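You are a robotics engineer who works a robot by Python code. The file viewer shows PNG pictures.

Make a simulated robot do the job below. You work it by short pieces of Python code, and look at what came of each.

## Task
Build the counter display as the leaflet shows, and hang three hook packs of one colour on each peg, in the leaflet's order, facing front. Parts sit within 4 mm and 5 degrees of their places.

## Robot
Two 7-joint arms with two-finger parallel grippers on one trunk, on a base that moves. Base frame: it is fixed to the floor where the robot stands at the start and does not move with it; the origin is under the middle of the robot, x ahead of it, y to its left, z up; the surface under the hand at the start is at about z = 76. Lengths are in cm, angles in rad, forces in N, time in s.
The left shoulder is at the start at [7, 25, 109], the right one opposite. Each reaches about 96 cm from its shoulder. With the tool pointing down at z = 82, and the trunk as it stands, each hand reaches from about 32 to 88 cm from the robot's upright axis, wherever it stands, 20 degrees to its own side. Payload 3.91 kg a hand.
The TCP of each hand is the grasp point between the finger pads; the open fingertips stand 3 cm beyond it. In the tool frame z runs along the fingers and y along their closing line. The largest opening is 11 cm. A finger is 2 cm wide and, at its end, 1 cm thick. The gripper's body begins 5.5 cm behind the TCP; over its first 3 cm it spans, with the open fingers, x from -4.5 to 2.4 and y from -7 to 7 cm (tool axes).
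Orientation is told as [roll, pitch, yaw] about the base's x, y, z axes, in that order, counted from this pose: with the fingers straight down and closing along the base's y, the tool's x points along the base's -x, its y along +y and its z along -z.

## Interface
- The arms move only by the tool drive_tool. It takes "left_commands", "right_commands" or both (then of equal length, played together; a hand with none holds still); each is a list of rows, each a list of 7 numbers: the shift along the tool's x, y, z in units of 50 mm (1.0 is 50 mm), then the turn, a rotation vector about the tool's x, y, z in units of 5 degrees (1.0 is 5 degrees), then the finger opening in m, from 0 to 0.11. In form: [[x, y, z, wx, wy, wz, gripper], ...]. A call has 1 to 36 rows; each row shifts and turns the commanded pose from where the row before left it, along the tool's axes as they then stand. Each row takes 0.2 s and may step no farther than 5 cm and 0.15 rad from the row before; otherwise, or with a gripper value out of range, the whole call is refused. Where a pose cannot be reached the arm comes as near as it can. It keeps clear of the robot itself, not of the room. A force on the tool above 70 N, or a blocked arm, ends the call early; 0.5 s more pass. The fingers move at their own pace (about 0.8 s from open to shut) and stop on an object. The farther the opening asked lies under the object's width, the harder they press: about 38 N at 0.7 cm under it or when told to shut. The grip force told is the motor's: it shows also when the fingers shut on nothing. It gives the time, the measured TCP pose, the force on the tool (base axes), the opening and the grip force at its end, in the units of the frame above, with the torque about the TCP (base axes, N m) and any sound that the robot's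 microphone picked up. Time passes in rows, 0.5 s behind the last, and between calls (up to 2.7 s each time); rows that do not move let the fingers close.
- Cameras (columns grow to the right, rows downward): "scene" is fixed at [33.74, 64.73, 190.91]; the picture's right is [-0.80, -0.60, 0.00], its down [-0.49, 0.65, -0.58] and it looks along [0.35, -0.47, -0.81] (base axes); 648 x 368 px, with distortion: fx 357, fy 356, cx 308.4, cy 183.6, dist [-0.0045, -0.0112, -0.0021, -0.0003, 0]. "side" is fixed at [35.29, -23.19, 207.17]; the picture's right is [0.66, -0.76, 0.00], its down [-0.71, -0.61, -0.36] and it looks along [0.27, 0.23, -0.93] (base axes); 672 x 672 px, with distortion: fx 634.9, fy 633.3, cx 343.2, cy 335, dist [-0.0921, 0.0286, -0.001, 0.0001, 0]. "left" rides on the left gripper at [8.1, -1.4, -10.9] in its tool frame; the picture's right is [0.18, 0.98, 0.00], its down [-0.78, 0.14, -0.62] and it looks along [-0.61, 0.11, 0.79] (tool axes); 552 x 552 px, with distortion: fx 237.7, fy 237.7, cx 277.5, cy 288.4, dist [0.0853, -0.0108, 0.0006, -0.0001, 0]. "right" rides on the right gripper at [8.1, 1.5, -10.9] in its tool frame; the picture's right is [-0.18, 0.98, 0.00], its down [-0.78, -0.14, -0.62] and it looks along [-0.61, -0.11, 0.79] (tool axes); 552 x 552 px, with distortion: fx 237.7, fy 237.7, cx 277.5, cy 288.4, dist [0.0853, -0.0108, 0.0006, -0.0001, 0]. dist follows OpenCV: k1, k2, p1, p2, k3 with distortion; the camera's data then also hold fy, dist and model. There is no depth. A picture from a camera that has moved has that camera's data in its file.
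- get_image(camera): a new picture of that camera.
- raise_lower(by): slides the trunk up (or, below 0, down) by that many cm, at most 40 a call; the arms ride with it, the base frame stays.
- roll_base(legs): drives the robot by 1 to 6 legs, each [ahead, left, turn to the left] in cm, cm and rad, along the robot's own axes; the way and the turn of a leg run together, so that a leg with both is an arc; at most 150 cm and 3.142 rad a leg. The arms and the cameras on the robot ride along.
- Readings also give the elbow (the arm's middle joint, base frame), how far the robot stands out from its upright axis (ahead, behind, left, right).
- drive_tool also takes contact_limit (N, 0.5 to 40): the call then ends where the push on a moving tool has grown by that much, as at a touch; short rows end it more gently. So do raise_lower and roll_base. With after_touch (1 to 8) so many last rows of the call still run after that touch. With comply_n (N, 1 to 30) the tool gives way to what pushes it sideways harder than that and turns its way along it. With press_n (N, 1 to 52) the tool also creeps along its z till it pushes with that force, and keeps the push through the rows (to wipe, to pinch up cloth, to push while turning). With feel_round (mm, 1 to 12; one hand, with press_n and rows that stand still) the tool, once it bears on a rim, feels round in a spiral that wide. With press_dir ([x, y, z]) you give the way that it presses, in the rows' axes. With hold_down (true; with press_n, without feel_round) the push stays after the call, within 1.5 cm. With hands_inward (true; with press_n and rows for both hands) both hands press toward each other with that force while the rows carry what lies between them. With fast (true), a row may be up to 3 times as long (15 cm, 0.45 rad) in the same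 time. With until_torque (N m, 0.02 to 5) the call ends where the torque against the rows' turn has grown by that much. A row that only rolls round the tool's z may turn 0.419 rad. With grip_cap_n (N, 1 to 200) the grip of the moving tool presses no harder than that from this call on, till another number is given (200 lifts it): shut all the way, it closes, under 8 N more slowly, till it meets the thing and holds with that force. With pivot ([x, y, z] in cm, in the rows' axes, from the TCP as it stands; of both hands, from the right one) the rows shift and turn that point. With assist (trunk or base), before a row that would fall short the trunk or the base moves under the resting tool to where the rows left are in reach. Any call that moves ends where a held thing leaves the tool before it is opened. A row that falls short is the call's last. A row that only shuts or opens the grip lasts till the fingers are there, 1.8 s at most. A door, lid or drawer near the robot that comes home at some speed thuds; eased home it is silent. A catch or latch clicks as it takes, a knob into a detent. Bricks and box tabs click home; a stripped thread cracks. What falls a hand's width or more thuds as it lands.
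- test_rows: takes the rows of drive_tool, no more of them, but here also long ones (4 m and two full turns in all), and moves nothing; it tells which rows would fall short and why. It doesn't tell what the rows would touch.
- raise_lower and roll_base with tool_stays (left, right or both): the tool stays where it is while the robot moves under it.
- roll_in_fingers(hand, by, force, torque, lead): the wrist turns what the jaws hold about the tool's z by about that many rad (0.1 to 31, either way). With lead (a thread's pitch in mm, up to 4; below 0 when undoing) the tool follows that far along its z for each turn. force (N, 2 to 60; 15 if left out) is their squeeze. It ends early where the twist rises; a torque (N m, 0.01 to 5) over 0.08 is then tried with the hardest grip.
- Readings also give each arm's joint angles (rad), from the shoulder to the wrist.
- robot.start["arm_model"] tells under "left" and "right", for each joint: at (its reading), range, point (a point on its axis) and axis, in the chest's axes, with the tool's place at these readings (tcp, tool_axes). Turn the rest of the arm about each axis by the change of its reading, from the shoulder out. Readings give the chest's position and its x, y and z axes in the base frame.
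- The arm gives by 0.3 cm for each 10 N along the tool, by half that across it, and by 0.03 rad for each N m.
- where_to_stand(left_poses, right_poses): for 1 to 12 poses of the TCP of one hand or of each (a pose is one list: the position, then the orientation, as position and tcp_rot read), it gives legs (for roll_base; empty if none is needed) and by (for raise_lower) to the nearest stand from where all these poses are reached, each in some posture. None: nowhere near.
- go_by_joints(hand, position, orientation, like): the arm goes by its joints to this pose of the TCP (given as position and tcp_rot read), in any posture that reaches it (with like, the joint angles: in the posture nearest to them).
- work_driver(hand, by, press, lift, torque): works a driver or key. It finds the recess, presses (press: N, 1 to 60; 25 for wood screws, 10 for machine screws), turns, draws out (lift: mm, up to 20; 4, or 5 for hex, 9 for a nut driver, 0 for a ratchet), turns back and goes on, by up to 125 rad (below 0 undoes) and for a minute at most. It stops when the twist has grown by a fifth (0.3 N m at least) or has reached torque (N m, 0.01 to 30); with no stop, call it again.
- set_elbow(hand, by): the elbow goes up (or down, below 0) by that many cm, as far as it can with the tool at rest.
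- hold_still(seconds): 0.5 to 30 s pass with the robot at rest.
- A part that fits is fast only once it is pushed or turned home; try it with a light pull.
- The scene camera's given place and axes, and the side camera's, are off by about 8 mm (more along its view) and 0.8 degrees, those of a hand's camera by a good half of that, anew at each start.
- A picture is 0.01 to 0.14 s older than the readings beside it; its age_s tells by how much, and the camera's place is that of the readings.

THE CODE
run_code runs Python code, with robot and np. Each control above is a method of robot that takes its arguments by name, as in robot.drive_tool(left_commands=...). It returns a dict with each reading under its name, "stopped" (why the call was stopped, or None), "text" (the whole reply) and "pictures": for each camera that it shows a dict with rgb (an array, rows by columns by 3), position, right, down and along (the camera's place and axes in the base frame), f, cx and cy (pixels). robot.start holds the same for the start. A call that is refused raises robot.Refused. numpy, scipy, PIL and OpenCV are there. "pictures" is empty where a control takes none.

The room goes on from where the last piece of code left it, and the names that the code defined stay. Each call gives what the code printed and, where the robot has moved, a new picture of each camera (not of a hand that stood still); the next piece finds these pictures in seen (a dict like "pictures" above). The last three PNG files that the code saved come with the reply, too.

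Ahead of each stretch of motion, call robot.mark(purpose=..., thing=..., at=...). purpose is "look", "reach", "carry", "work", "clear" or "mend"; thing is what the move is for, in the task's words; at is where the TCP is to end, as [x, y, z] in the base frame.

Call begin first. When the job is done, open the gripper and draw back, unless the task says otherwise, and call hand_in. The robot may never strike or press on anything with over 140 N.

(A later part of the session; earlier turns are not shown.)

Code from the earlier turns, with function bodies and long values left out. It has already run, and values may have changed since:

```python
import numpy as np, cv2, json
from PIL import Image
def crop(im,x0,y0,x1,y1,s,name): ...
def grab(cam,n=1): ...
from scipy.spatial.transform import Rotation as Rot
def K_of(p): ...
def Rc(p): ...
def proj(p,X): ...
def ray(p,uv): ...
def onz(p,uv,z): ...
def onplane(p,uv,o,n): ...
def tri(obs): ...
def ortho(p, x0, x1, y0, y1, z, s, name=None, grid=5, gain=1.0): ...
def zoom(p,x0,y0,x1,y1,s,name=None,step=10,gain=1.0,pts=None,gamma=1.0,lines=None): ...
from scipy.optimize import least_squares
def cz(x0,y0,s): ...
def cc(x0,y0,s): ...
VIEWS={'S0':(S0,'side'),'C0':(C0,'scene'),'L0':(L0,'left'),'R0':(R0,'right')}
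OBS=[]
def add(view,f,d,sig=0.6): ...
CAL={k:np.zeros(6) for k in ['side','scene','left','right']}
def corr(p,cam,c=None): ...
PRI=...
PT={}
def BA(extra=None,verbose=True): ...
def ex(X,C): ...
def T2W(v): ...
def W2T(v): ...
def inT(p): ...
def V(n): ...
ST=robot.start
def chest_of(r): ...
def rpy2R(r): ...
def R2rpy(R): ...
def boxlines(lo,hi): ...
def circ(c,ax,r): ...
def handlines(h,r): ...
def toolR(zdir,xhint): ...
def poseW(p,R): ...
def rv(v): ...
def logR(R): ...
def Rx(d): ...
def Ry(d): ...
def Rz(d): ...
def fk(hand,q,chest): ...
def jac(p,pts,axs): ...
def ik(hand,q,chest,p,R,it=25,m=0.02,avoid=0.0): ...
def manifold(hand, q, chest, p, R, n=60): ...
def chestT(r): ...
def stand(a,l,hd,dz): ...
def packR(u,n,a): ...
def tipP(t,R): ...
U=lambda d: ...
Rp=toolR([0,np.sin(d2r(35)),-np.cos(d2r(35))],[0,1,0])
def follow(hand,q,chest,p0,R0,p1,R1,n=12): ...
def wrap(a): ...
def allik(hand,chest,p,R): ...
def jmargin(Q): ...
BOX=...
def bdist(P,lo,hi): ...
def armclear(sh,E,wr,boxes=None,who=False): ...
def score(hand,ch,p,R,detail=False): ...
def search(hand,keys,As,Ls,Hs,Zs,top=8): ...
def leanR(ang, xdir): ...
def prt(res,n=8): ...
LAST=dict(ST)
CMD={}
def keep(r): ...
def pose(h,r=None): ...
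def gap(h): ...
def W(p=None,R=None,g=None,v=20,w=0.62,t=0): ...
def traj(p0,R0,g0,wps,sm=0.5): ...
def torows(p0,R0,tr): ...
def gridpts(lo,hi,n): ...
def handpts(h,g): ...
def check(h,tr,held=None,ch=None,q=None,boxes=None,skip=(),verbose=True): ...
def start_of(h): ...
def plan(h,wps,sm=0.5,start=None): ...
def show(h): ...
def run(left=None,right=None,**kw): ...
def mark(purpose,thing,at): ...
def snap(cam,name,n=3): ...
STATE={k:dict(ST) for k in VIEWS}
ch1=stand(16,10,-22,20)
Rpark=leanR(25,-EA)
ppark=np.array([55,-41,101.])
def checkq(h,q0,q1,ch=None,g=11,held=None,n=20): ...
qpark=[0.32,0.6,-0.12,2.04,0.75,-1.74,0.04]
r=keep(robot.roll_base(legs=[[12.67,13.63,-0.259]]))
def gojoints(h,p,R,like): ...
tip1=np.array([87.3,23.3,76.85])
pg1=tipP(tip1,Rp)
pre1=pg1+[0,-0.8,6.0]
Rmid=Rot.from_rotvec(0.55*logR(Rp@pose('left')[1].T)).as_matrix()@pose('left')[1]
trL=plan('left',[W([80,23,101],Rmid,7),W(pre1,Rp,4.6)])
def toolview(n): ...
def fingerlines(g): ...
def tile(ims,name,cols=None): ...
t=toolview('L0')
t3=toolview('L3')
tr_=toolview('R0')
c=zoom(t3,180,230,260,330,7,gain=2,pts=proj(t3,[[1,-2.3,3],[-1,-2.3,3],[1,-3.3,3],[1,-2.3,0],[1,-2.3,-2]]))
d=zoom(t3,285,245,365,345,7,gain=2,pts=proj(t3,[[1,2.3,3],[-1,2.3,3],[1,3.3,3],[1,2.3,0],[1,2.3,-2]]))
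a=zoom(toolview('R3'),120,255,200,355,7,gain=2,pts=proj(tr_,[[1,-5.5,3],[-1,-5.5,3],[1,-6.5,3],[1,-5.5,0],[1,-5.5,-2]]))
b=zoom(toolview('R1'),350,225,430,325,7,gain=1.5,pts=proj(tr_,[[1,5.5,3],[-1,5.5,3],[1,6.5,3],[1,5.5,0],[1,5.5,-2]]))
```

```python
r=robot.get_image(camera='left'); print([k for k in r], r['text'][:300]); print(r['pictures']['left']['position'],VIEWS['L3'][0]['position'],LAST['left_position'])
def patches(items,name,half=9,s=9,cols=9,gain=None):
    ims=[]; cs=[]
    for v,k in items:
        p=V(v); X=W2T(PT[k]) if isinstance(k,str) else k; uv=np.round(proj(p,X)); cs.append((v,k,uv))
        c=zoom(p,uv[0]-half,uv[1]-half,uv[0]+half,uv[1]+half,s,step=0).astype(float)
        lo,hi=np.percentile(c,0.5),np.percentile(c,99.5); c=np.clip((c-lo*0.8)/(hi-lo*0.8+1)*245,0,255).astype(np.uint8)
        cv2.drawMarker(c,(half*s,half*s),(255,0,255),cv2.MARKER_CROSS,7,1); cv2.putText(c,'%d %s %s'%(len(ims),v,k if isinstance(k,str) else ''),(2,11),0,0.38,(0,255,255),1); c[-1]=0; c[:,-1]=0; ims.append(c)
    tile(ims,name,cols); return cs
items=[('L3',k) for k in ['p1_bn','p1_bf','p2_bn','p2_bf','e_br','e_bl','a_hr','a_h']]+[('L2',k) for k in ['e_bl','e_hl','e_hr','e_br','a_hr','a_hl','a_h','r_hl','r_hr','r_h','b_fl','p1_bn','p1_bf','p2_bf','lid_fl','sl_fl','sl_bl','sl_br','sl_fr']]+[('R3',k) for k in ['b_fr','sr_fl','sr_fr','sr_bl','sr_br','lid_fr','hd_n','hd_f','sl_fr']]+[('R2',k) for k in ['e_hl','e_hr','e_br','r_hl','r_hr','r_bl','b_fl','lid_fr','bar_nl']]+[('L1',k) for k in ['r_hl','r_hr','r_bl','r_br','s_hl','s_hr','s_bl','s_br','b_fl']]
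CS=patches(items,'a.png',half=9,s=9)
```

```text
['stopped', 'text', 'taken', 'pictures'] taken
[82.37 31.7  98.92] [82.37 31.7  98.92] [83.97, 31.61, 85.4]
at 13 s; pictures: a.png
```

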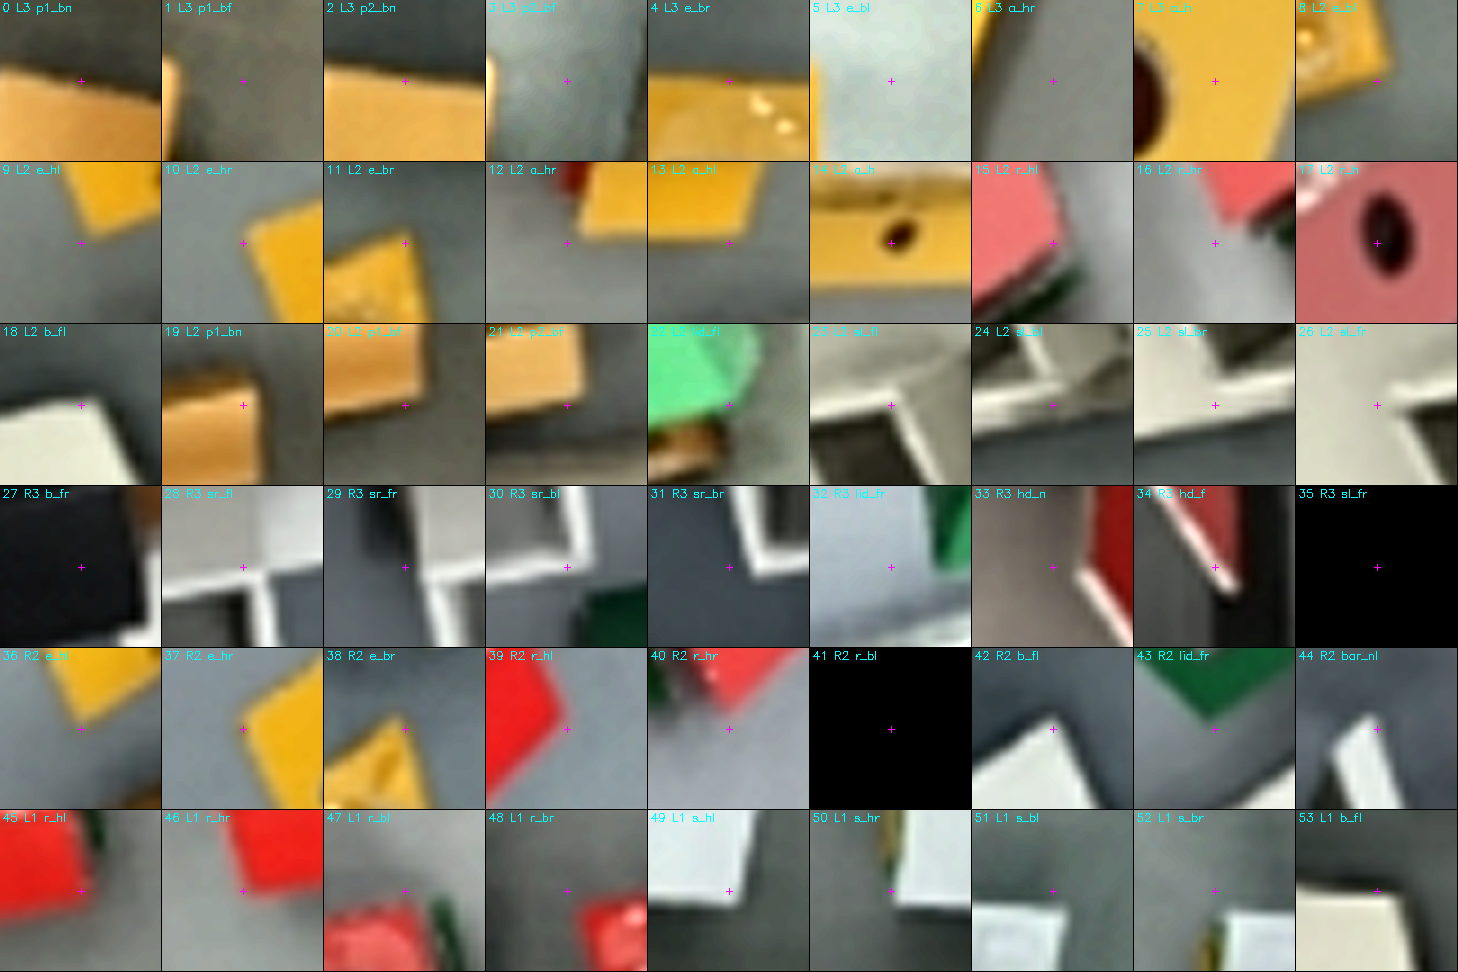

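```python
def clicks(CS,d,half=9,s=9,cols=9,sig=0.4):
    out={}
    for i,(X,Y) in d.items():
        v,k,uv=CS[i]; w=2*half*s; q=uv-half+np.array([X-i%cols*w,Y-i//cols*w])/s; out[i]=q
        if isinstance(k,str):
            OBS[:]=[o for o in OBS if not(o[0]==v and o[1]==k)]; OBS.append((v,k,q,sig))
    return out
clicks(CS,{1:(177,62),3:(495,60),5:(817,62),8:(1392,73),9:(92,239),10:(246,232),11:(410,232),12:(579,237),13:(744,235),14:(898,235),15:(1068,242),16:(1228,228),17:(1388,234),18:(97,398),19:(258,386),20:(423,397),21:(585,396),23:(897,387),24:(1067,387),26:(1388,390),
 28:(264,569),29:(421,573),30:(594,563),31:(754,578),32:(940,573),33:(1080,570),34:(1234,589),36:(82,727),37:(240,720),38:(399,715),39:(567,714),40:(729,715),42:(1055,716),43:(1208,722),44:(1373,714),45:(91,901),46:(247,897),47:(414,902),48:(577,906),49:(738,906),50:(895,904),51:(1067,910),52:(1227,911),53:(1396,897)})
add('L3',lambda a,b:(a,b),dict(p1_bn=(266.5,145),p2_bn=(357,204),e_br=(120.5,222),a_hr=(370,99),a_h=(372,38)),0.9)
MOUNT={'left':dict(position=np.array([8.1,-1.4,-10.9]),right=np.array([.178,.984,0]),down=np.array([-.776,.141,-.615]),along=np.array([-.605,.109,.789])),}
# nominal mounts from the mean of the pictures
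def rawtool(n):
    p,cam=VIEWS[n]; q=inT(p); pp,R=pose(cam,STATE[n]); return R.T@(q['position']-pp),Rc(q)@R
for cam,ns in (('left',['L0','L1','L2','L3']),('right',['R0','R1','R2','R3'])):
    a=[rawtool(n) for n in ns]; print(cam,[x[0] for x in a]); Rm=Rot.from_matrix([x[1] for x in a]).mean().as_matrix(); print([np.degrees(logR(x[1]@Rm.T)) for x in a])
    m=dict(VIEWS[ns[0]][0]); m['position']=np.array([8.1,-1.45 if cam=='left' else 1.45,-10.9]); m['right'],m['down'],m['along']=Rm; MOUNT[cam]=m
FING=[('left',11.01,-1,1,(186.3,232.3)),('left',11.01,-1,-1,(188.1,258.1)),('left',11.01,1,1,(356.1,262.0)),('left',11.01,1,-1,(346.6,284.1)),('left',4.61,-1,1,(238.9,241.0)),('left',4.61,1,-1,(303.0,278.6)),
 ('right',11.01,-1,1,(181.1,264.6)),('right',11.01,-1,-1,(192.9,288.0)),('right',11.01,1,1,(360.6,236.5)),('right',11.01,1,-1,(359.4,263.8))]
FEDGE=[('left',11.01,-1,1,(130,305.7)),('left',11.01,-1,-1,(150,319.9)),('left',11.01,1,1,(397.9,344.3)),('left',11.01,1,-1,(370.4,347.1)),('right',11.01,-1,-1,(161.4,354.9)),('right',11.01,1,1,(412.9,322.1)),('right',11.01,1,-1,(389.3,324.9))]
DV={}; FG=np.array([1.0,3.0,0.0,0.0])
def corrv(n,C=None,dv=None):
    p,cam=VIEWS[n]; c=(CAL[cam] if C is None else C[cam])+(DV.get(n,0) if dv is None else dv); return corr(p,cam,c)
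def V(n): return inT(corrv(n))
def BA(extra=None,verbose=False,fing=True):
    global FG
    cams=list(CAL); cnt={}
    for v,k,uv,s in OBS: cnt.setdefault(k,[]).append((corrv(v),uv))
    names=[k for k in cnt if len(cnt[k])>1]
    X0=np.array([PT[k] if k in PT else tri(cnt[k])[0] for k in names]); idx={k:i for i,k in enumerate(names)}; byv={}
    for v,k,uv,s in OBS:
        if k in idx: byv.setdefault(v,[]).append((idx[k],uv,s,k))
    hv=[v for v in byv if VIEWS[v][1] in('left','right')]; n0=28+6*len(hv)
    def f(x,rep=False):
        C={c:x[6*i:6*i+6] for i,c in enumerate(cams)}; fg=x[24:28]; dv={v:x[28+6*i:34+6*i] for i,v in enumerate(hv)}; X=x[n0:].reshape(-1,3); r=[]
        for v,l in byv.items():
            e=proj(corrv(v,C,dv.get(v,0)),X[[a[0] for a in l]])-np.array([a[1] for a in l]); r.append((e/np.array([a[2] for a in l])[:,None]).ravel())
            if rep: print(v,'rms %.2f'%np.sqrt((e**2).mean()),[(a[3],np.round(ee,1).tolist()) for a,ee in zip(l,e) if np.abs(ee).max()>1.1],dv.get(v,np.zeros(6))*[1,1,1,57,57,57])
        for c in cams: r.append(C[c]/PRI[c])
        for v in hv: r.append(dv[v]/np.array([.06,.06,.06,.001,.001,.001]))
        M={c:corr(MOUNT[c],c,C[c]) for c in MOUNT}; rf=[]
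        for c,g,k,sx,uv in FING: rf+=list(proj(M[c],[sx*fg[0]+fg[3],k*(g/2+fg[2]),fg[1]])-uv)
        for c,g,k,sx,uv in FEDGE:
            d=ray(M[c],uv); o=M[c]['position']; t=((sx*fg[0]+fg[3]-o[0])*d[0]+(k*(g/2+fg[2])-o[1])*d[1])/(d[0]**2+d[1]**2); zz=o[2]+t*d[2]
            rf+=list(proj(M[c],[sx*fg[0]+fg[3],k*(g/2+fg[2]),zz])-uv)
        if rep: print('fingers',np.round(rf,1))
        r.append(np.array(rf)/0.5*fing); r.append((fg-[1,3,0,0])/[.1,.3,.1,.03])
        if extra: r.append(np.array(extra({k:X[i] for k,i in idx.items()},C)).ravel())
        return np.concatenate(r)
    s=least_squares(f,np.concatenate([CAL[c] for c in cams]+[FG]+[DV.get(v,np.zeros(6)) for v in hv]+[X0.ravel()]),loss='soft_l1',f_scale=2,x_scale='jac',max_nfev=40)
    for i,c in enumerate(cams): CAL[c]=s.x[6*i:6*i+6]; print(c,CAL[c][:3],np.degrees(CAL[c][3:]))
    FG=s.x[24:28]; print('finger',FG)
    for i,v in enumerate(hv): DV[v]=s.x[28+6*i:34+6*i]
    for k,i in idx.items(): PT[k]=s.x[n0+3*i:n0+3+3*i]
    f(s.x,True)
    if verbose: print('; '.join('%s %s'%(k,W2T(PT[k])) for k in names))
BA(ex,True)
```

```text
left [array([  8.15,  -1.53, -10.89]), array([  8.11,  -1.33, -10.75]), array([  8.09,  -1.36, -10.87]), array([  7.97,  -1.61, -10.92])]
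[array([-0.07,  0.12,  0.08]), array([ 0.06, -0.02,  0.  ]), array([ 0.  , -0.11,  0.01]), array([ 0.01,  0.01, -0.09])]
right [array([  7.96,   1.41, -10.95]), array([  8.  ,   1.41, -10.92]), array([  8.  ,   1.34, -11.02]), array([  7.93,   1.41, -11.01])]
[array([-0.02,  0.05,  0.09]), array([-0.05,  0.08,  0.12]), array([ 0.01,  0.05, -0.02]), array([ 0.06, -0.17, -0.19])]
side [ 0.41 -0.71  0.48] [ 0.13 -0.09 -0.01]
scene [0.53 0.02 1.01] [-0.19 -1.13  0.29]
left [ 0.41  0.01 -0.23] [-0.15  0.26  0.7 ]
right [ 0.47 -0.36  0.52] [-0.18 -0.11  0.41]
finger [0.96 2.74 0.07 0.01]
S0 rms 0.32 [('r_hr', [0.2, 1.1])] [0. 0. 0. 0. 0. 0.]
L0 rms 0.33 [] [-0.    0.03  0.01  0.02 -0.01 -0.01]
R0 rms 0.41 [('sr_fl', [-1.2, 0.4])] [-0.02 -0.03 -0.03 -0.   -0.01  0.04]
C0 rms 0.41 [('p1_bn', [0.6, 1.4])] [0. 0. 0. 0. 0. 0.]
L3 rms 0.33 [('p2_bn', [1.1, 0.1])] [ 0.01 -0.01 -0.02 -0.   -0.   -0.  ]
L2 rms 0.21 [] [0.   0.06 0.02 0.05 0.01 0.  ]
R3 rms 0.12 [] [-0.   -0.02 -0.01 -0.01  0.   -0.  ]
R2 rms 0.21 [] [ 0.02 -0.02  0.03 -0.01  0.   -0.02]
L1 rms 0.12 [] [-0.01 -0.04 -0.02 -0.03  0.01  0.01]
fingers [-0.2 -0.6 -0.4  0.3  1.  -0.4 -0.1  0.1 -0.4  0.2  0.1 -1.4  0.1 -0.2  0.2 -0.1 -0.3  0.5 -0.4  0.7  0.7  0.3 -0.  -0.  -0.1  0.  -0.4  0.1 -0.2 -0.1  0.2
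 -0.1  0.3 -0.1]
r_hl [56.77 18.2  80.83]; r_hr [58.28 11.36 80.87]; r_bl [44.87 15.53 80.85]; r_br [46.38  8.71 80.85]; r_h [56.24 14.47 80.91]; s_hl [51.71 33.48 80.84]; s_hr [51.74 26.5  80.84]; s_bl [39.56 33.43 80.83]; s_br [39.57 26.45 80.82]; s_h [50.37 29.92 81.02]; e_bl [80.88 24.82 76.2 ]; e_hl [82.52 12.69 76.22]; e_hr [75.58 11.76 76.19]; e_br [73.92 23.89 76.19]; e_h [78.81 13.52 76.22]; a_hl [93.59 42.2  80.83]; a_hr [92.47 35.23 80.8 ]; a_br [80.36 37.29 80.83]; a_bl [81.49 44.26 80.82]; a_h [91.74 38.94 80.82]; p1_bf [87.98 32.1  78.16]; p1_bn [85.42 32.05 78.14]; p1_tf [87.94 12.26 78.16]; p2_bf [96.81 29.02 78.18]; p2_bn [94.11 28.8  78.18]; bar_fl [80.2   3.54 80.76]; bar_fr [80.2   2.64 80.76]; shelf_fl [ 79.28   5.81 109.18]; b_fl [59.26 -3.77 77.04]; b_fr [ 59.5  -42.51  77.05]; sl_bl [71.87 -4.17 81.69]; sl_br [71.92 -7.05 81.7 ]; sl_fr [68.51 -6.97 81.67]; sl_fl [68.54 -4.27 81.72]; sr_bl [ 72.08 -39.15  81.68]; sr_br [ 72.02 -42.    81.77]; sr_fr [ 68.65 -41.99  81.7 ]; sr_fl [ 68.73 -39.18  81.64]; lid_fl [55.75 -0.48 82.36]; lid_fr [ 55.81 -29.01  82.6 ]; hd_f [ 84.65 -49.15  89.48]; hd_n [ 62.9  -49.33  89.38]; g_br [84.17 -5.82 80.27]; g_bl [84.76  1.01 80.08]; leaf_br [ 80.53 -39.43 109.32]; leaf_tl [ 95.37   2.71 135.39]; leaf_bl [ 80.33   2.62 109.54]; bar_nr [41.03  2.61 80.75]; bar_nl [41.04  3.35 80.73]; lid_nl [41.15 -0.62 89.46]
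at 13 s; pictures: none, as the robot has not moved
```

```python
a=ortho(V('L3'),78,104,14,46,78.15,24,grid=2,gain=1.5); b=ortho(V('L3'),78,104,14,46,76.1,24,grid=2,gain=1.5); tile([a,b],'a.png')
def profile(p,A,B,off,n=200):
    t=np.linspace(0,1,n)[:,None]; acc=0
    for o in off:
        uv=proj(p,np.array(A)*(1-t)+np.array(B)*t+o).astype(np.float32); acc=acc+cv2.remap(p['rgb'].astype(np.float32),uv[:,0:1],uv[:,1:2],cv2.INTER_CUBIC)[:,0]
    return np.linalg.norm(np.array(B)-A)*t[:,0],acc/len(off)
def edges(p,A,B,along,thr=0.25,top=6):
    A=np.array(A,float); B=np.array(B,float); s,c=profile(p,A,B,[np.array(along)*k for k in np.linspace(-1,1,11)],400)
    from scipy.ndimage import gaussian_filter1d
    g=gaussian_filter1d(c,2,axis=0,order=1); m=np.linalg.norm(g,axis=1); i=[k for k in range(2,398) if m[k]>m[k-1] and m[k]>=m[k+1] and m[k]>thr*m.max()]
    i=sorted(sorted(i,key=lambda k:-m[k])[:top]); ax=np.abs(B-A).argmax()
    return [(round(float((A+(B-A)*k/399)[ax]),2),round(float(m[k]*np.sign(g[k].sum())/m.max()),2)) for k in i]
for l in [30,27,24,21]:
    print(l,edges(V('L3'),[84,l,78.15],[89.5,l,78.15],[0,.7,0]),edges(V('L3'),[93,l,78.15],[98.5,l,78.15],[0,.7,0]))
for n in ['L2','S0','R2']:
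  for l in [27,19]:
    print(n,l,edges(V(n),[84,l,78.15],[89.5,l,78.15],[0,1,0]),edges(V(n),[93,l,78.15],[98.5,l,78.15],[0,1,0]))
for n in ['L3','L2','S0']: print(n,[edges(V(n),[97.8,l,76.1],[102,l,76.1],[0,1,0],top=2) for l in (34,45)])
```

```text
30 [(85.45, 0.95), (88.04, -1.0)] [(98.28, -1.0)]
27 [(85.46, 0.82), (88.05, -1.0)] [(94.35, 0.81), (96.89, -1.0)]
24 [(85.49, 0.61), (88.05, -1.0)] [(94.49, 0.92), (97.03, -1.0)]
21 [(84.34, 0.89), (85.49, 0.34), (88.07, -1.0)] [(94.63, 0.5), (97.16, -1.0)]
L2 27 [(85.38, 0.89), (87.98, -1.0), (88.44, 0.26)] [(94.28, 1.0), (96.87, -0.97), (98.42, 0.26)]
L2 19 [(85.46, 1.0), (88.0, -0.99), (88.44, 0.26)] [(94.68, 0.83), (97.25, -1.0)]
S0 27 [(85.38, 1.0), (87.94, -0.83)] [(94.27, 0.82), (96.85, -1.0)]
S0 19 [(85.41, 1.0), (87.97, -0.94)] [(94.64, 0.87), (97.23, -1.0)]
R2 27 [(84.07, -0.28), (85.47, 0.97), (87.57, 0.3), (88.12, -1.0)] [(94.41, 0.82), (97.01, -1.0), (97.05, -1.0)]
R2 19 [(84.08, -0.25), (84.3, -0.28), (85.49, 1.0), (88.12, -0.83)] [(94.81, 0.67), (97.4, -1.0), (98.11, 0.31)]
L3 [[(99.46, -1.0), (99.79, 0.55)], [(99.44, -1.0), (99.93, 0.74)]]
L2 [[(99.81, 1.0), (99.97, 0.98)], [(99.88, 1.0), (100.71, 0.92)]]
S0 [[(99.62, 1.0), (99.78, 0.87)], [(99.54, 1.0), (100.42, 0.72)]]
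at 13 s; pictures: a.png
```

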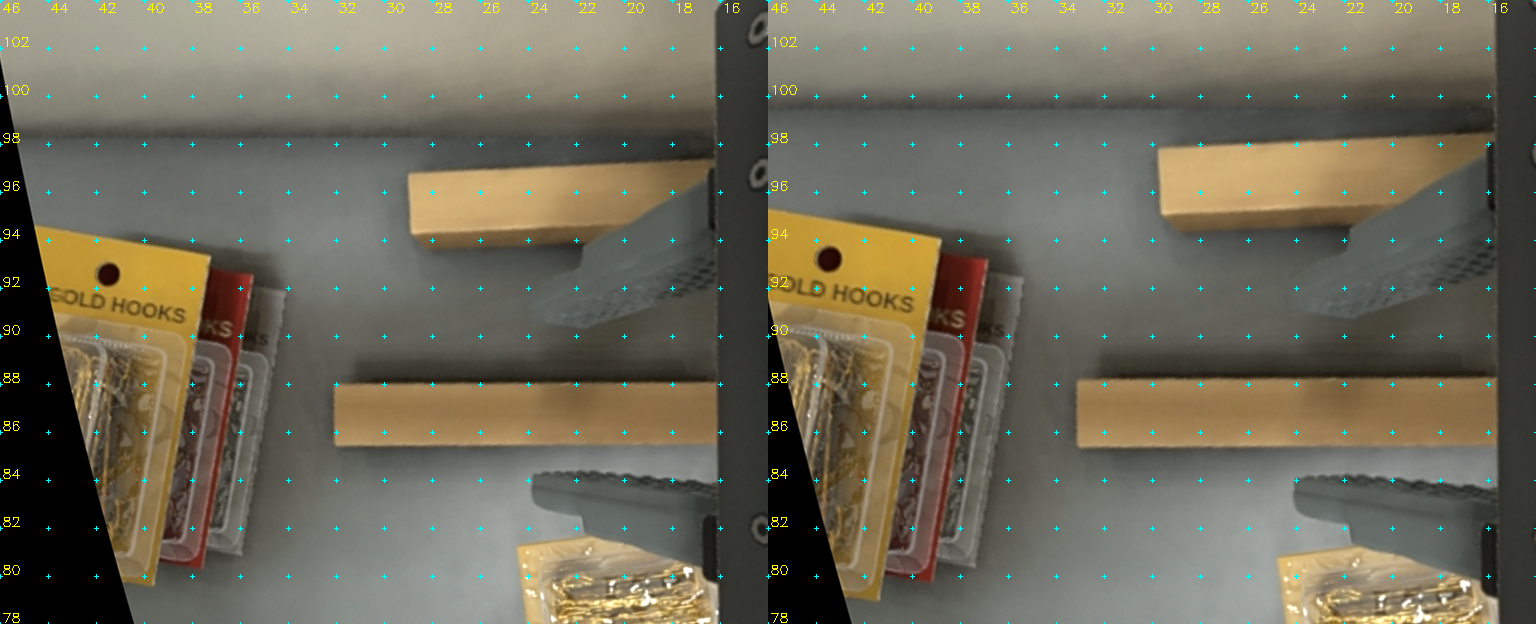

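```python
TIP=2.85
def tipP(t,R): return np.array(t,float)-TIP*R[:,2]
Rp1=Rz(0.2)@Rp
pg1=tipP([86.76,23.6,76.88],Rp1)
mark('reach','near post',pg1)
tr=plan('left',[W(pg1+[0,0,2.5],Rp1,4.4,v=10),W(pg1,Rp1,v=5)],sm=0.4)
tr+= [(pg1,Rp1,1.5)]*4
r=run(left=tr)
p=snap('left','L4')
```

```text
left p [86.64 22.07 79.37] z [-0.    0.58 -0.82] x [-0.    0.82  0.58] gap 2.50 gf 38.2 F [0.04 0.3  0.7 ] Tq [-0.04 -0.    0.01] 
   q [ 1.14  0.57 -1.75  1.13  1.09 -1.58 -0.46] elbow [ 68.24  37.47 113.81] chest z 128.69 | off cmd [-0.13  0.1   0.16] [ 0.18 -0.05 -0.12] deg
t 16.1 stopped: None ["left joints allow a turn about the tool's z of: [2.443, -3.665]"]
at 16 s; pictures: scene, left, side
```

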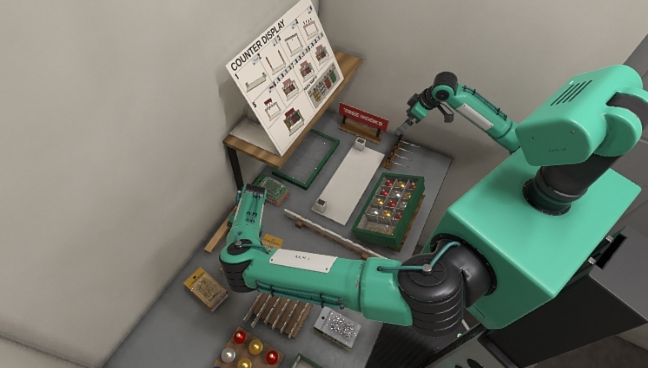

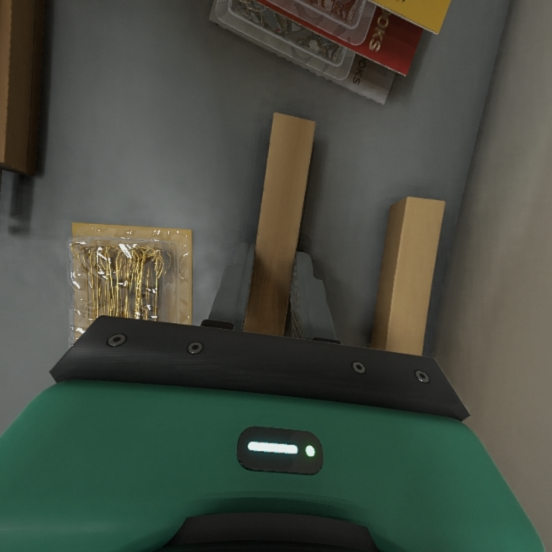

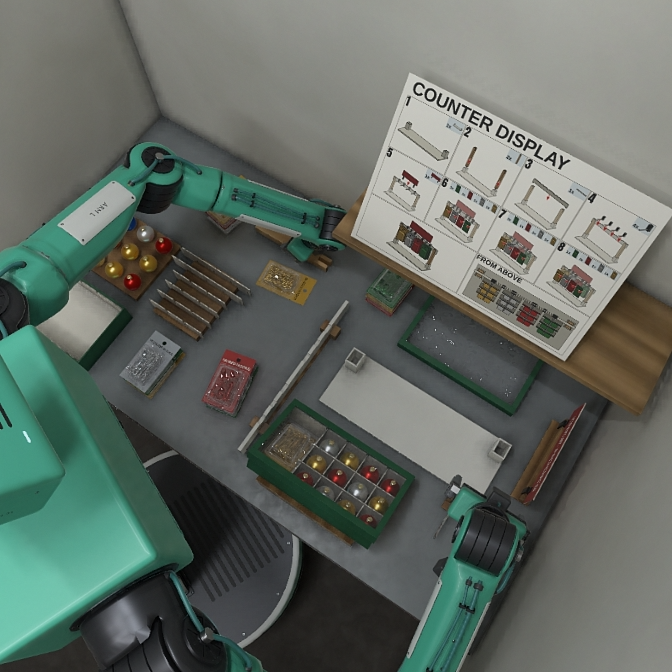

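```python
def est(h):
    p,R=pose(h)
    if h not in CMD: return p,R
    return (p+CMD[h][0])/2,rv(0.5*logR(R@CMD[h][1].T))@CMD[h][1]
pe,Re=est('left')
# post frame: origin foot centre, x = wide side (a), y = thin side, z = along the post
Rpost_w=Rx(90)  # z -> -l
Ro=Rp1.T@Rz(0.2)@Rpost_w
po=Re.T@(np.array([pe[0]-0.035,32.1,77.13])-pe); po[1]=0
HELD=gridpts([-1.3,-1,0],[1.3,1,20],(2,2,8))@Ro.T+po
def handfor(pobj,Robj,po,Ro):
    R=Robj@Ro.T; return np.array(pobj,float)-R@po,R
YB=0.3; SR=np.array([70.37,-40.58,81.7]); SL=np.array([70.21,-5.62,81.7])
pP,RP=handfor(SR+[0,0,1.3],Rz(YB),po,Ro); print(po,pP)
BOX['sockL']=([68.4,-7.1,76],[72,-4.1,81.7]); BOX['sockR']=([68.6,-42.1,76],[72.2,-39.1,81.7]); BOX['hdr']=([62.7,-50,76],[85,-48.6,89.5])
tr=plan('left',[W(pg1+[0,0,3],v=10),W([79,18,93],Rx(-32)@Rp1),W([71,-4,98],Rx(-72)@Rp1),W(pP+[0,3,2.5],RP),W(pP,RP,v=8)])
check('left',tr,HELD); print(robot.test_rows(left_commands=torows(*start_of('left'),tr))['text'])
```

```text
[7.01 0.   7.57] [ 70.36 -38.4   93.08]
left rows 25 ikerr 0.01 jm 0.32 q [ 1.03 -0.08 -1.33  0.95  1.28 -0.54 -0.38] elbow [ 61.  13. 109.] | near: ['held/table 0.3@0', 'fing/table 0.4@0', 'body/shelf 1.1@10', 'held/sockR 1.3@24', 'held/stackA 3.0@0']
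every row is in reach
at 16 s; pictures: scene, side
```

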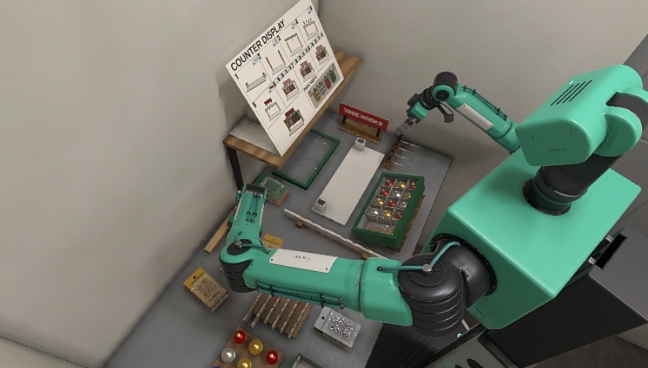

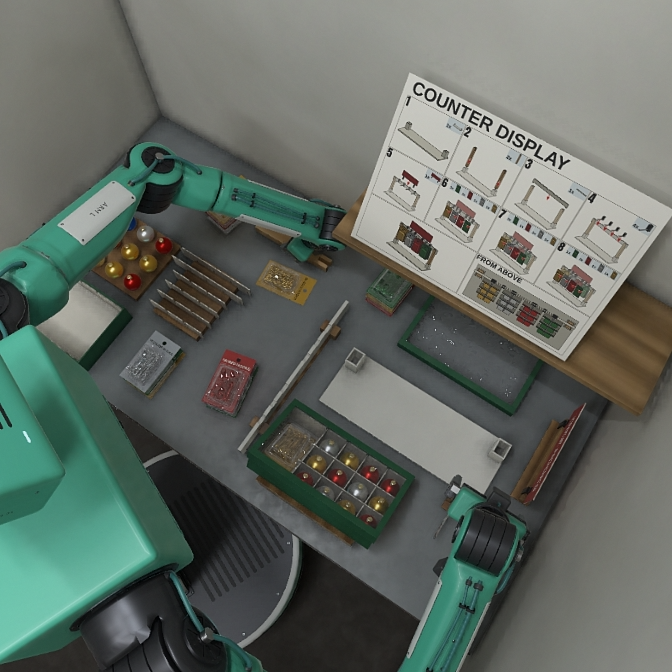

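```python
tr=plan('left',[W(pg1+[0,0,3],v=10),W([74,20,92],Rx(-35)@Rp1),W([68.5,0,97],Rx(-78)@Rp1),W(pP+[0,3,2.5],RP),W(pP,RP,v=8)])
check('left',tr,HELD)
mark('carry','near post',pP)
r=run(left=tr)
snap('left','L5'); snap('right','R5'); snap('side','S5',6)
def objlines(h,po,Ro,L):
    p,R=est(h); return [(l@Ro.T+po)@R.T+p for l in L]
POSTL=boxlines([-1.29,-1.02,0],[1.29,1.02,20])
def socklines(S): return [l@Rz(YB).T+S for l in boxlines([-1.68,-1.41,-4.7],[1.68,1.41,0])]
def around(n,X,half,s,L=None,gain=1.4,**k):
    p=V(n); uv=np.round(proj(p,X)); hx,hy=(half,half) if np.isscalar(half) else half
    return zoom(p,uv[0]-hx,uv[1]-hy,uv[0]+hx,uv[1]+hy,s,gain=gain,lines=[proj(p,l) for l in L] if L else None,**k)
L=objlines('left',po,Ro,POSTL)+socklines(SR)
tile([around('L5',SR,40,6),around('R5',SR,24,10),around('S5',SR,24,10),around('L5',SR,40,6,L),around('R5',SR,24,10,L),around('S5',SR,24,10,L)],'a.png',3)
```

```text
left rows 27 ikerr 0.01 jm 0.33 q [ 1.05 -0.07 -1.36  0.95  1.3  -0.53 -0.37] elbow [ 62.  13. 109.] | near: ['held/table 0.2@0', 'fing/table 0.4@0', 'held/sockR 1.3@26', 'held/div 2.0@7', 'held/stackA 3.0@0']
left p [ 70.47 -38.36  93.26] z [ 0.01 -0.82 -0.57] x [-0.    0.57 -0.82] gap 2.50 gf 37.6 F [-0.06  0.31 -1.2 ] Tq [0.03 0.03 0.04] 
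   q [ 1.04 -0.07 -1.36  0.97  1.28 -0.53 -0.34] elbow [ 61.77  13.43 109.61] chest z 128.75 | off cmd [0.11 0.04 0.18] [ 0.05 -0.16 -0.07] deg
t 22.2 stopped: None ["left joints allow a turn about the tool's z of: [2.618, -3.665]"]
at 22 s; pictures: scene, left, side, a.png
```

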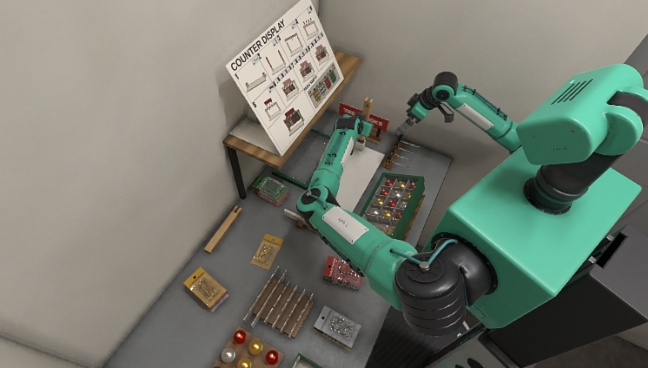

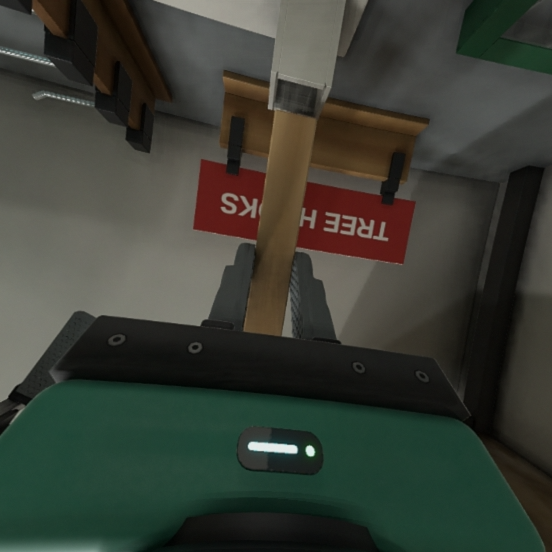

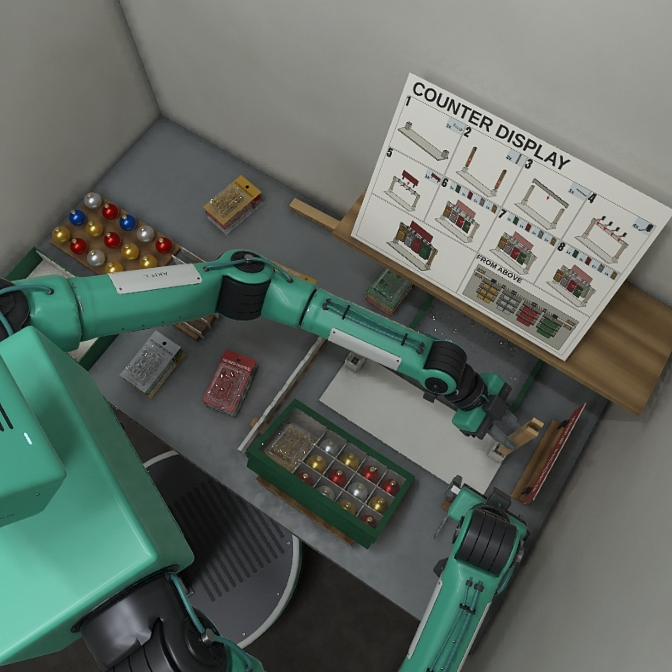

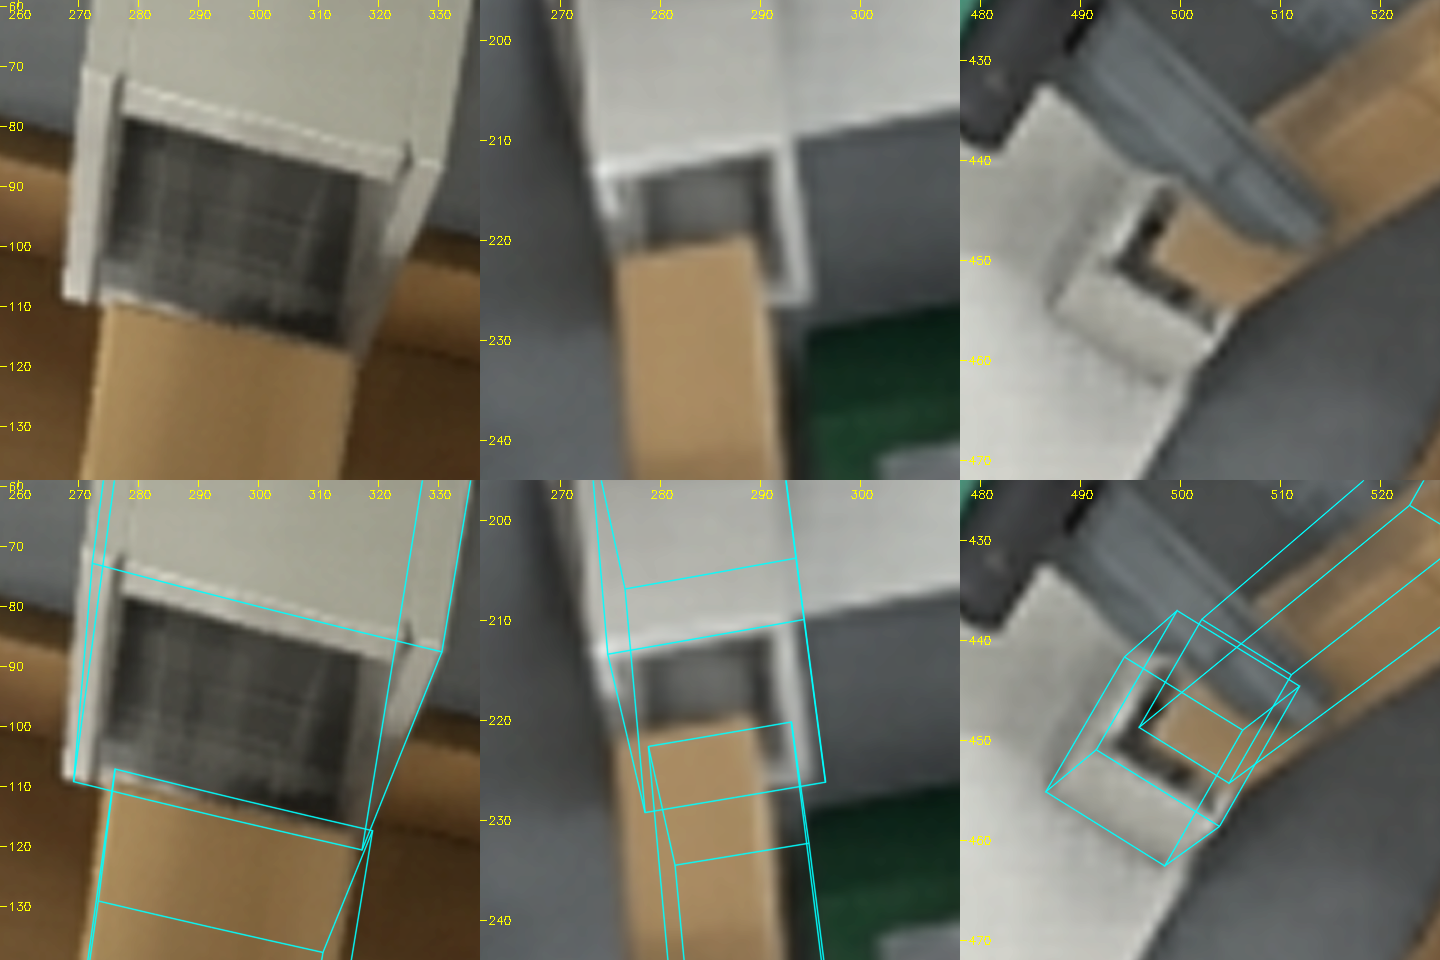

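```python
I=lambda a,b:(a,b)
add('L5',I,dict(f1_fl=(274.3,109.5),f1_bl=(316.7,117.7),sr_fl=(270.7,70),sr_bl=(331,86.3),sr_fr=(267.3,108.7)),0.6)
add('R5',I,dict(f1_fl=(289.4,219.4),f1_fr=(275.3,221.6),sr_fl=(293.2,209.2),sr_fr=(273.2,212.7),sr_bl=(295,226.2)),0.4)
add('S5',I,dict(f1_fl=(497.1,449.7),f1_fr=(505.6,455.4),sr_fl=(491.6,450.6),sr_fr=(503,458.3)),0.5)
CS=patches([('L4',k) for k in ['p2_bn','p2_bf','e_br','e_bl','a_hr']]+[('L5',k) for k in ['hd_n','hd_f']]+[('R5',k) for k in ['hd_n','lid_fr']],'a.png')
print(V('R5')['position']-V('R3')['position'])
BA(ex)
for k in ['f1_fl','f1_fr','sr_fl','sr_fr','sr_bl','sr_br']: print(k,W2T(PT[k]))
print(onz(V('L5'),(316.7,117.7),PT['f1_fl'][2]))
```

```text
[-0.03 -0.23 -0.08]
side [ 0.39 -0.71  0.36] [ 0.14 -0.1  -0.06]
scene [ 0.48 -0.02  0.95] [-0.17 -1.16  0.26]
left [ 0.42  0.01 -0.22] [-0.16  0.28  0.66]
right [ 0.47 -0.36  0.52] [-0.21 -0.1   0.38]
finger [0.96 2.75 0.07 0.01]
S0 rms 0.33 [('r_hr', [0.2, 1.1])] [0. 0. 0. 0. 0. 0.]
L0 rms 0.34 [] [ 0.    0.02  0.    0.02 -0.01 -0.01]
R0 rms 0.40 [('sr_fl', [-1.2, 0.3])] [-0.03 -0.03 -0.04 -0.01 -0.01  0.04]
C0 rms 0.41 [('p1_bn', [0.6, 1.4])] [0. 0. 0. 0. 0. 0.]
L3 rms 0.33 [('p2_bn', [1.2, 0.1])] [ 0.01  0.01 -0.01  0.   -0.   -0.  ]
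L2 rms 0.21 [] [-0.    0.06  0.01  0.05  0.01  0.  ]
R3 rms 0.18 [] [-0.04 -0.05 -0.02 -0.03  0.02  0.  ]
R2 rms 0.20 [] [ 0.01 -0.02  0.03 -0.01  0.01 -0.01]
L1 rms 0.12 [] [-0.01 -0.04 -0.02 -0.04  0.    0.01]
L5 rms 0.23 [] [ 0.02  0.    0.02  0.   -0.   -0.01]
R5 rms 0.17 [] [ 0.1   0.01  0.    0.01 -0.05 -0.01]
S5 rms 0.31 [] [0. 0. 0. 0. 0. 0.]
fingers [-0.3 -0.5 -0.5  0.3  0.9 -0.4 -0.1  0.  -0.5  0.3  0.1 -1.4  0.1 -0.2  0.2 -0.  -0.4  0.4 -0.5  0.7  0.6  0.3 -0.  -0.  -0.1  0.  -0.4  0.1 -0.2 -0.1  0.2
 -0.1  0.3 -0.1]
f1_fl [ 69.08 -39.93  82.98]
f1_fr [ 69.02 -41.91  82.95]
sr_fl [ 68.64 -39.2   81.6 ]
sr_fr [ 68.6  -42.03  81.67]
sr_bl [ 72.1  -39.22  81.61]
sr_br [ 71.98 -42.05  81.72]
[ 71.67 -39.78  82.98]
at 22 s; pictures: a.png
```

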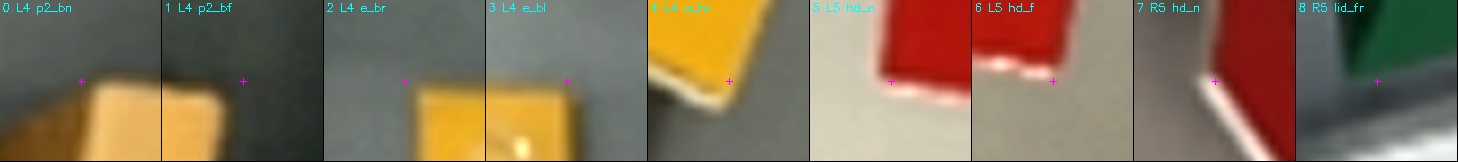

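```python
clicks(CS,{0:(95,82),1:(224,92),2:(417,88),3:(573,91),4:(724,109),5:(878,85),6:(1057,78),7:(1200,77),8:(1347,79)})
for z in [83.5,86,89,95,98,101]:
    print(z,edges(V('R5'),[69.06,-43,z],[69.06,-38.5,z],[0,0,.4],top=3),edges(V('L5'),[68,-39.9,z],[72.7,-39.9,z],[0,0,.3],top=3) if z<92 else '')
tile([zoom(V('L4'),255,95,335,175,6,gain=1.4),zoom(V('L5'),255,95,335,175,6,gain=1.4),zoom(V('R5'),240,200,380,360,3,gain=1.4,step=20)],'a.png')
```

```text
83.5 [(-41.92, 0.88), (-39.53, 0.89), (-39.21, -1.0)] [(69.1, 1.0), (71.7, -0.55)]
86 [(-41.91, 0.33), (-39.88, -1.0)] [(69.1, 1.0), (69.21, -0.5), (71.6, -0.42)]
89 [(-39.92, -1.0), (-38.69, 0.41)] [(68.82, -1.0), (71.66, 0.69), (72.61, -0.93)]
95 [(-42.21, -0.92), (-42.05, 0.79), (-40.26, -1.0)] 
98 [(-42.32, -0.81), (-42.14, 1.0), (-40.19, -0.71)] 
101 [(-42.29, 1.0), (-40.21, -0.85)]
at 22 s; pictures: a.png
```

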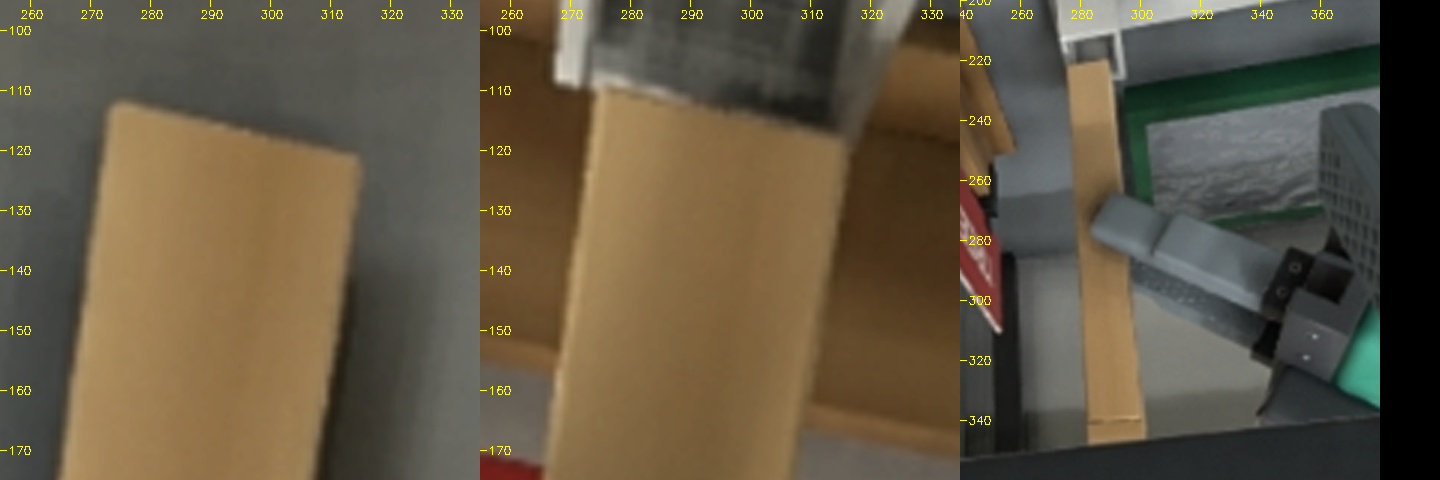

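```python
def about(p,R,c,Rd,shift=0): return np.array(c)+Rd@(p-np.array(c))+shift,Rd@R
p1,R1_=about(*CMD['left'],[70.36,-40.9,83],Rx(-1.1),np.array([-0.03,0.28,0]))
mark('carry','near post',p1-[0,0,6.1])
tr=plan('left',[W(p1-[0,0,0.4],R1_,t=0.5),W(p1-[0,0,6.5],v=2.5)],sm=0.3)
r=run(left=tr,contact_limit=8)
print('went down',p1[2]-pose('left')[0][2])
```

```text
left p [ 70.32 -37.94  87.46] z [ 0.   -0.83 -0.55] x [-0.    0.55 -0.83] gap 2.50 gf 38.2 F [ 1.   -0.83  1.5 ] Tq [-0.11  0.    0.01] 
   q [ 0.95 -0.1  -1.31  0.85  1.38 -0.46 -0.58] elbow [ 59.36  12.8  106.04] chest z 128.74 
t 26.2 stopped: stopped in row 17 (left hand): the force on the tool changed by as much as was asked; the commanded pose now lies on the row's line, as far along as the tool got ["left joints allow a turn about the tool's z of: [2.443, -3.665]", "stopped in row 17 (left hand): the force on the tool changed by as much as was asked; the commanded pose now lies on the row's line, as far along as the tool got"]
went down 5.570335142498436
at 26 s; pictures: scene, left, side
```

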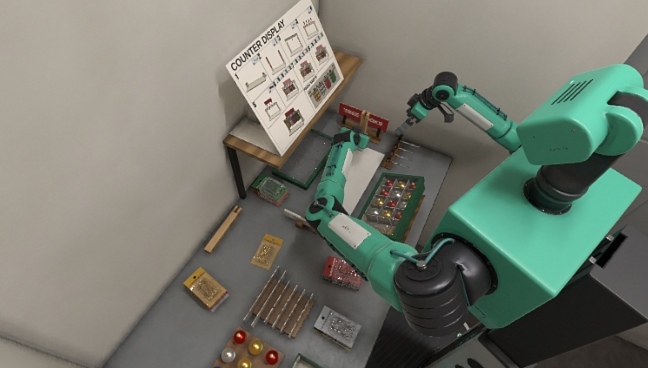

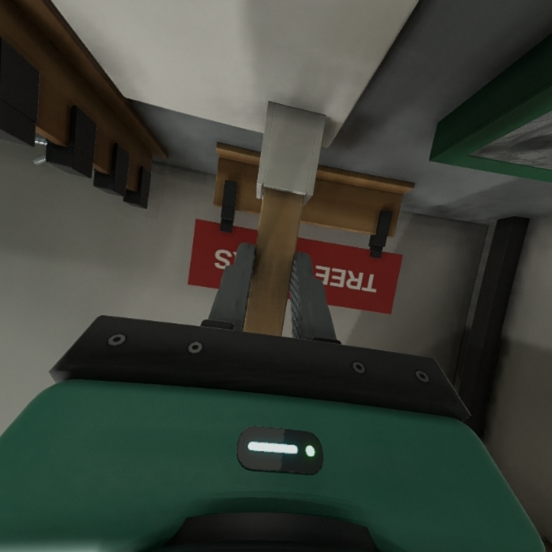

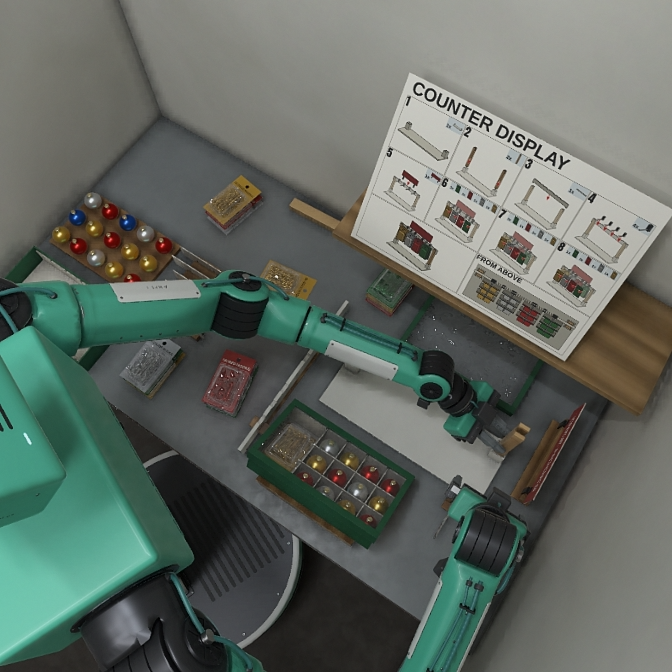

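```python
snap('left','L6'); snap('right','R6')
print(edges(V('L6'),[70.35,-39.2,75.5],[70.35,-39.2,83],[.8,0,0],top=5,thr=.15))
print(edges(V('L5'),[70.35,-39.2,79],[70.35,-39.2,83],[.8,0,0],top=5,thr=.15))
print(V('L5')['position']-V('L6')['position'])
tile([zoom(V('L6'),240,90,350,220,6,gain=1.4),zoom(V('R6'),240,170,340,340,4.6,gain=1.4,step=20)],'a.png')
```

```text
[(77.02, -0.62), (81.52, 0.19), (81.67, -1.0)]
[(81.6, 0.22), (81.68, -0.23), (81.87, -1.0)]
[ 0.15 -0.64  6.19]
at 26 s; pictures: a.png
```

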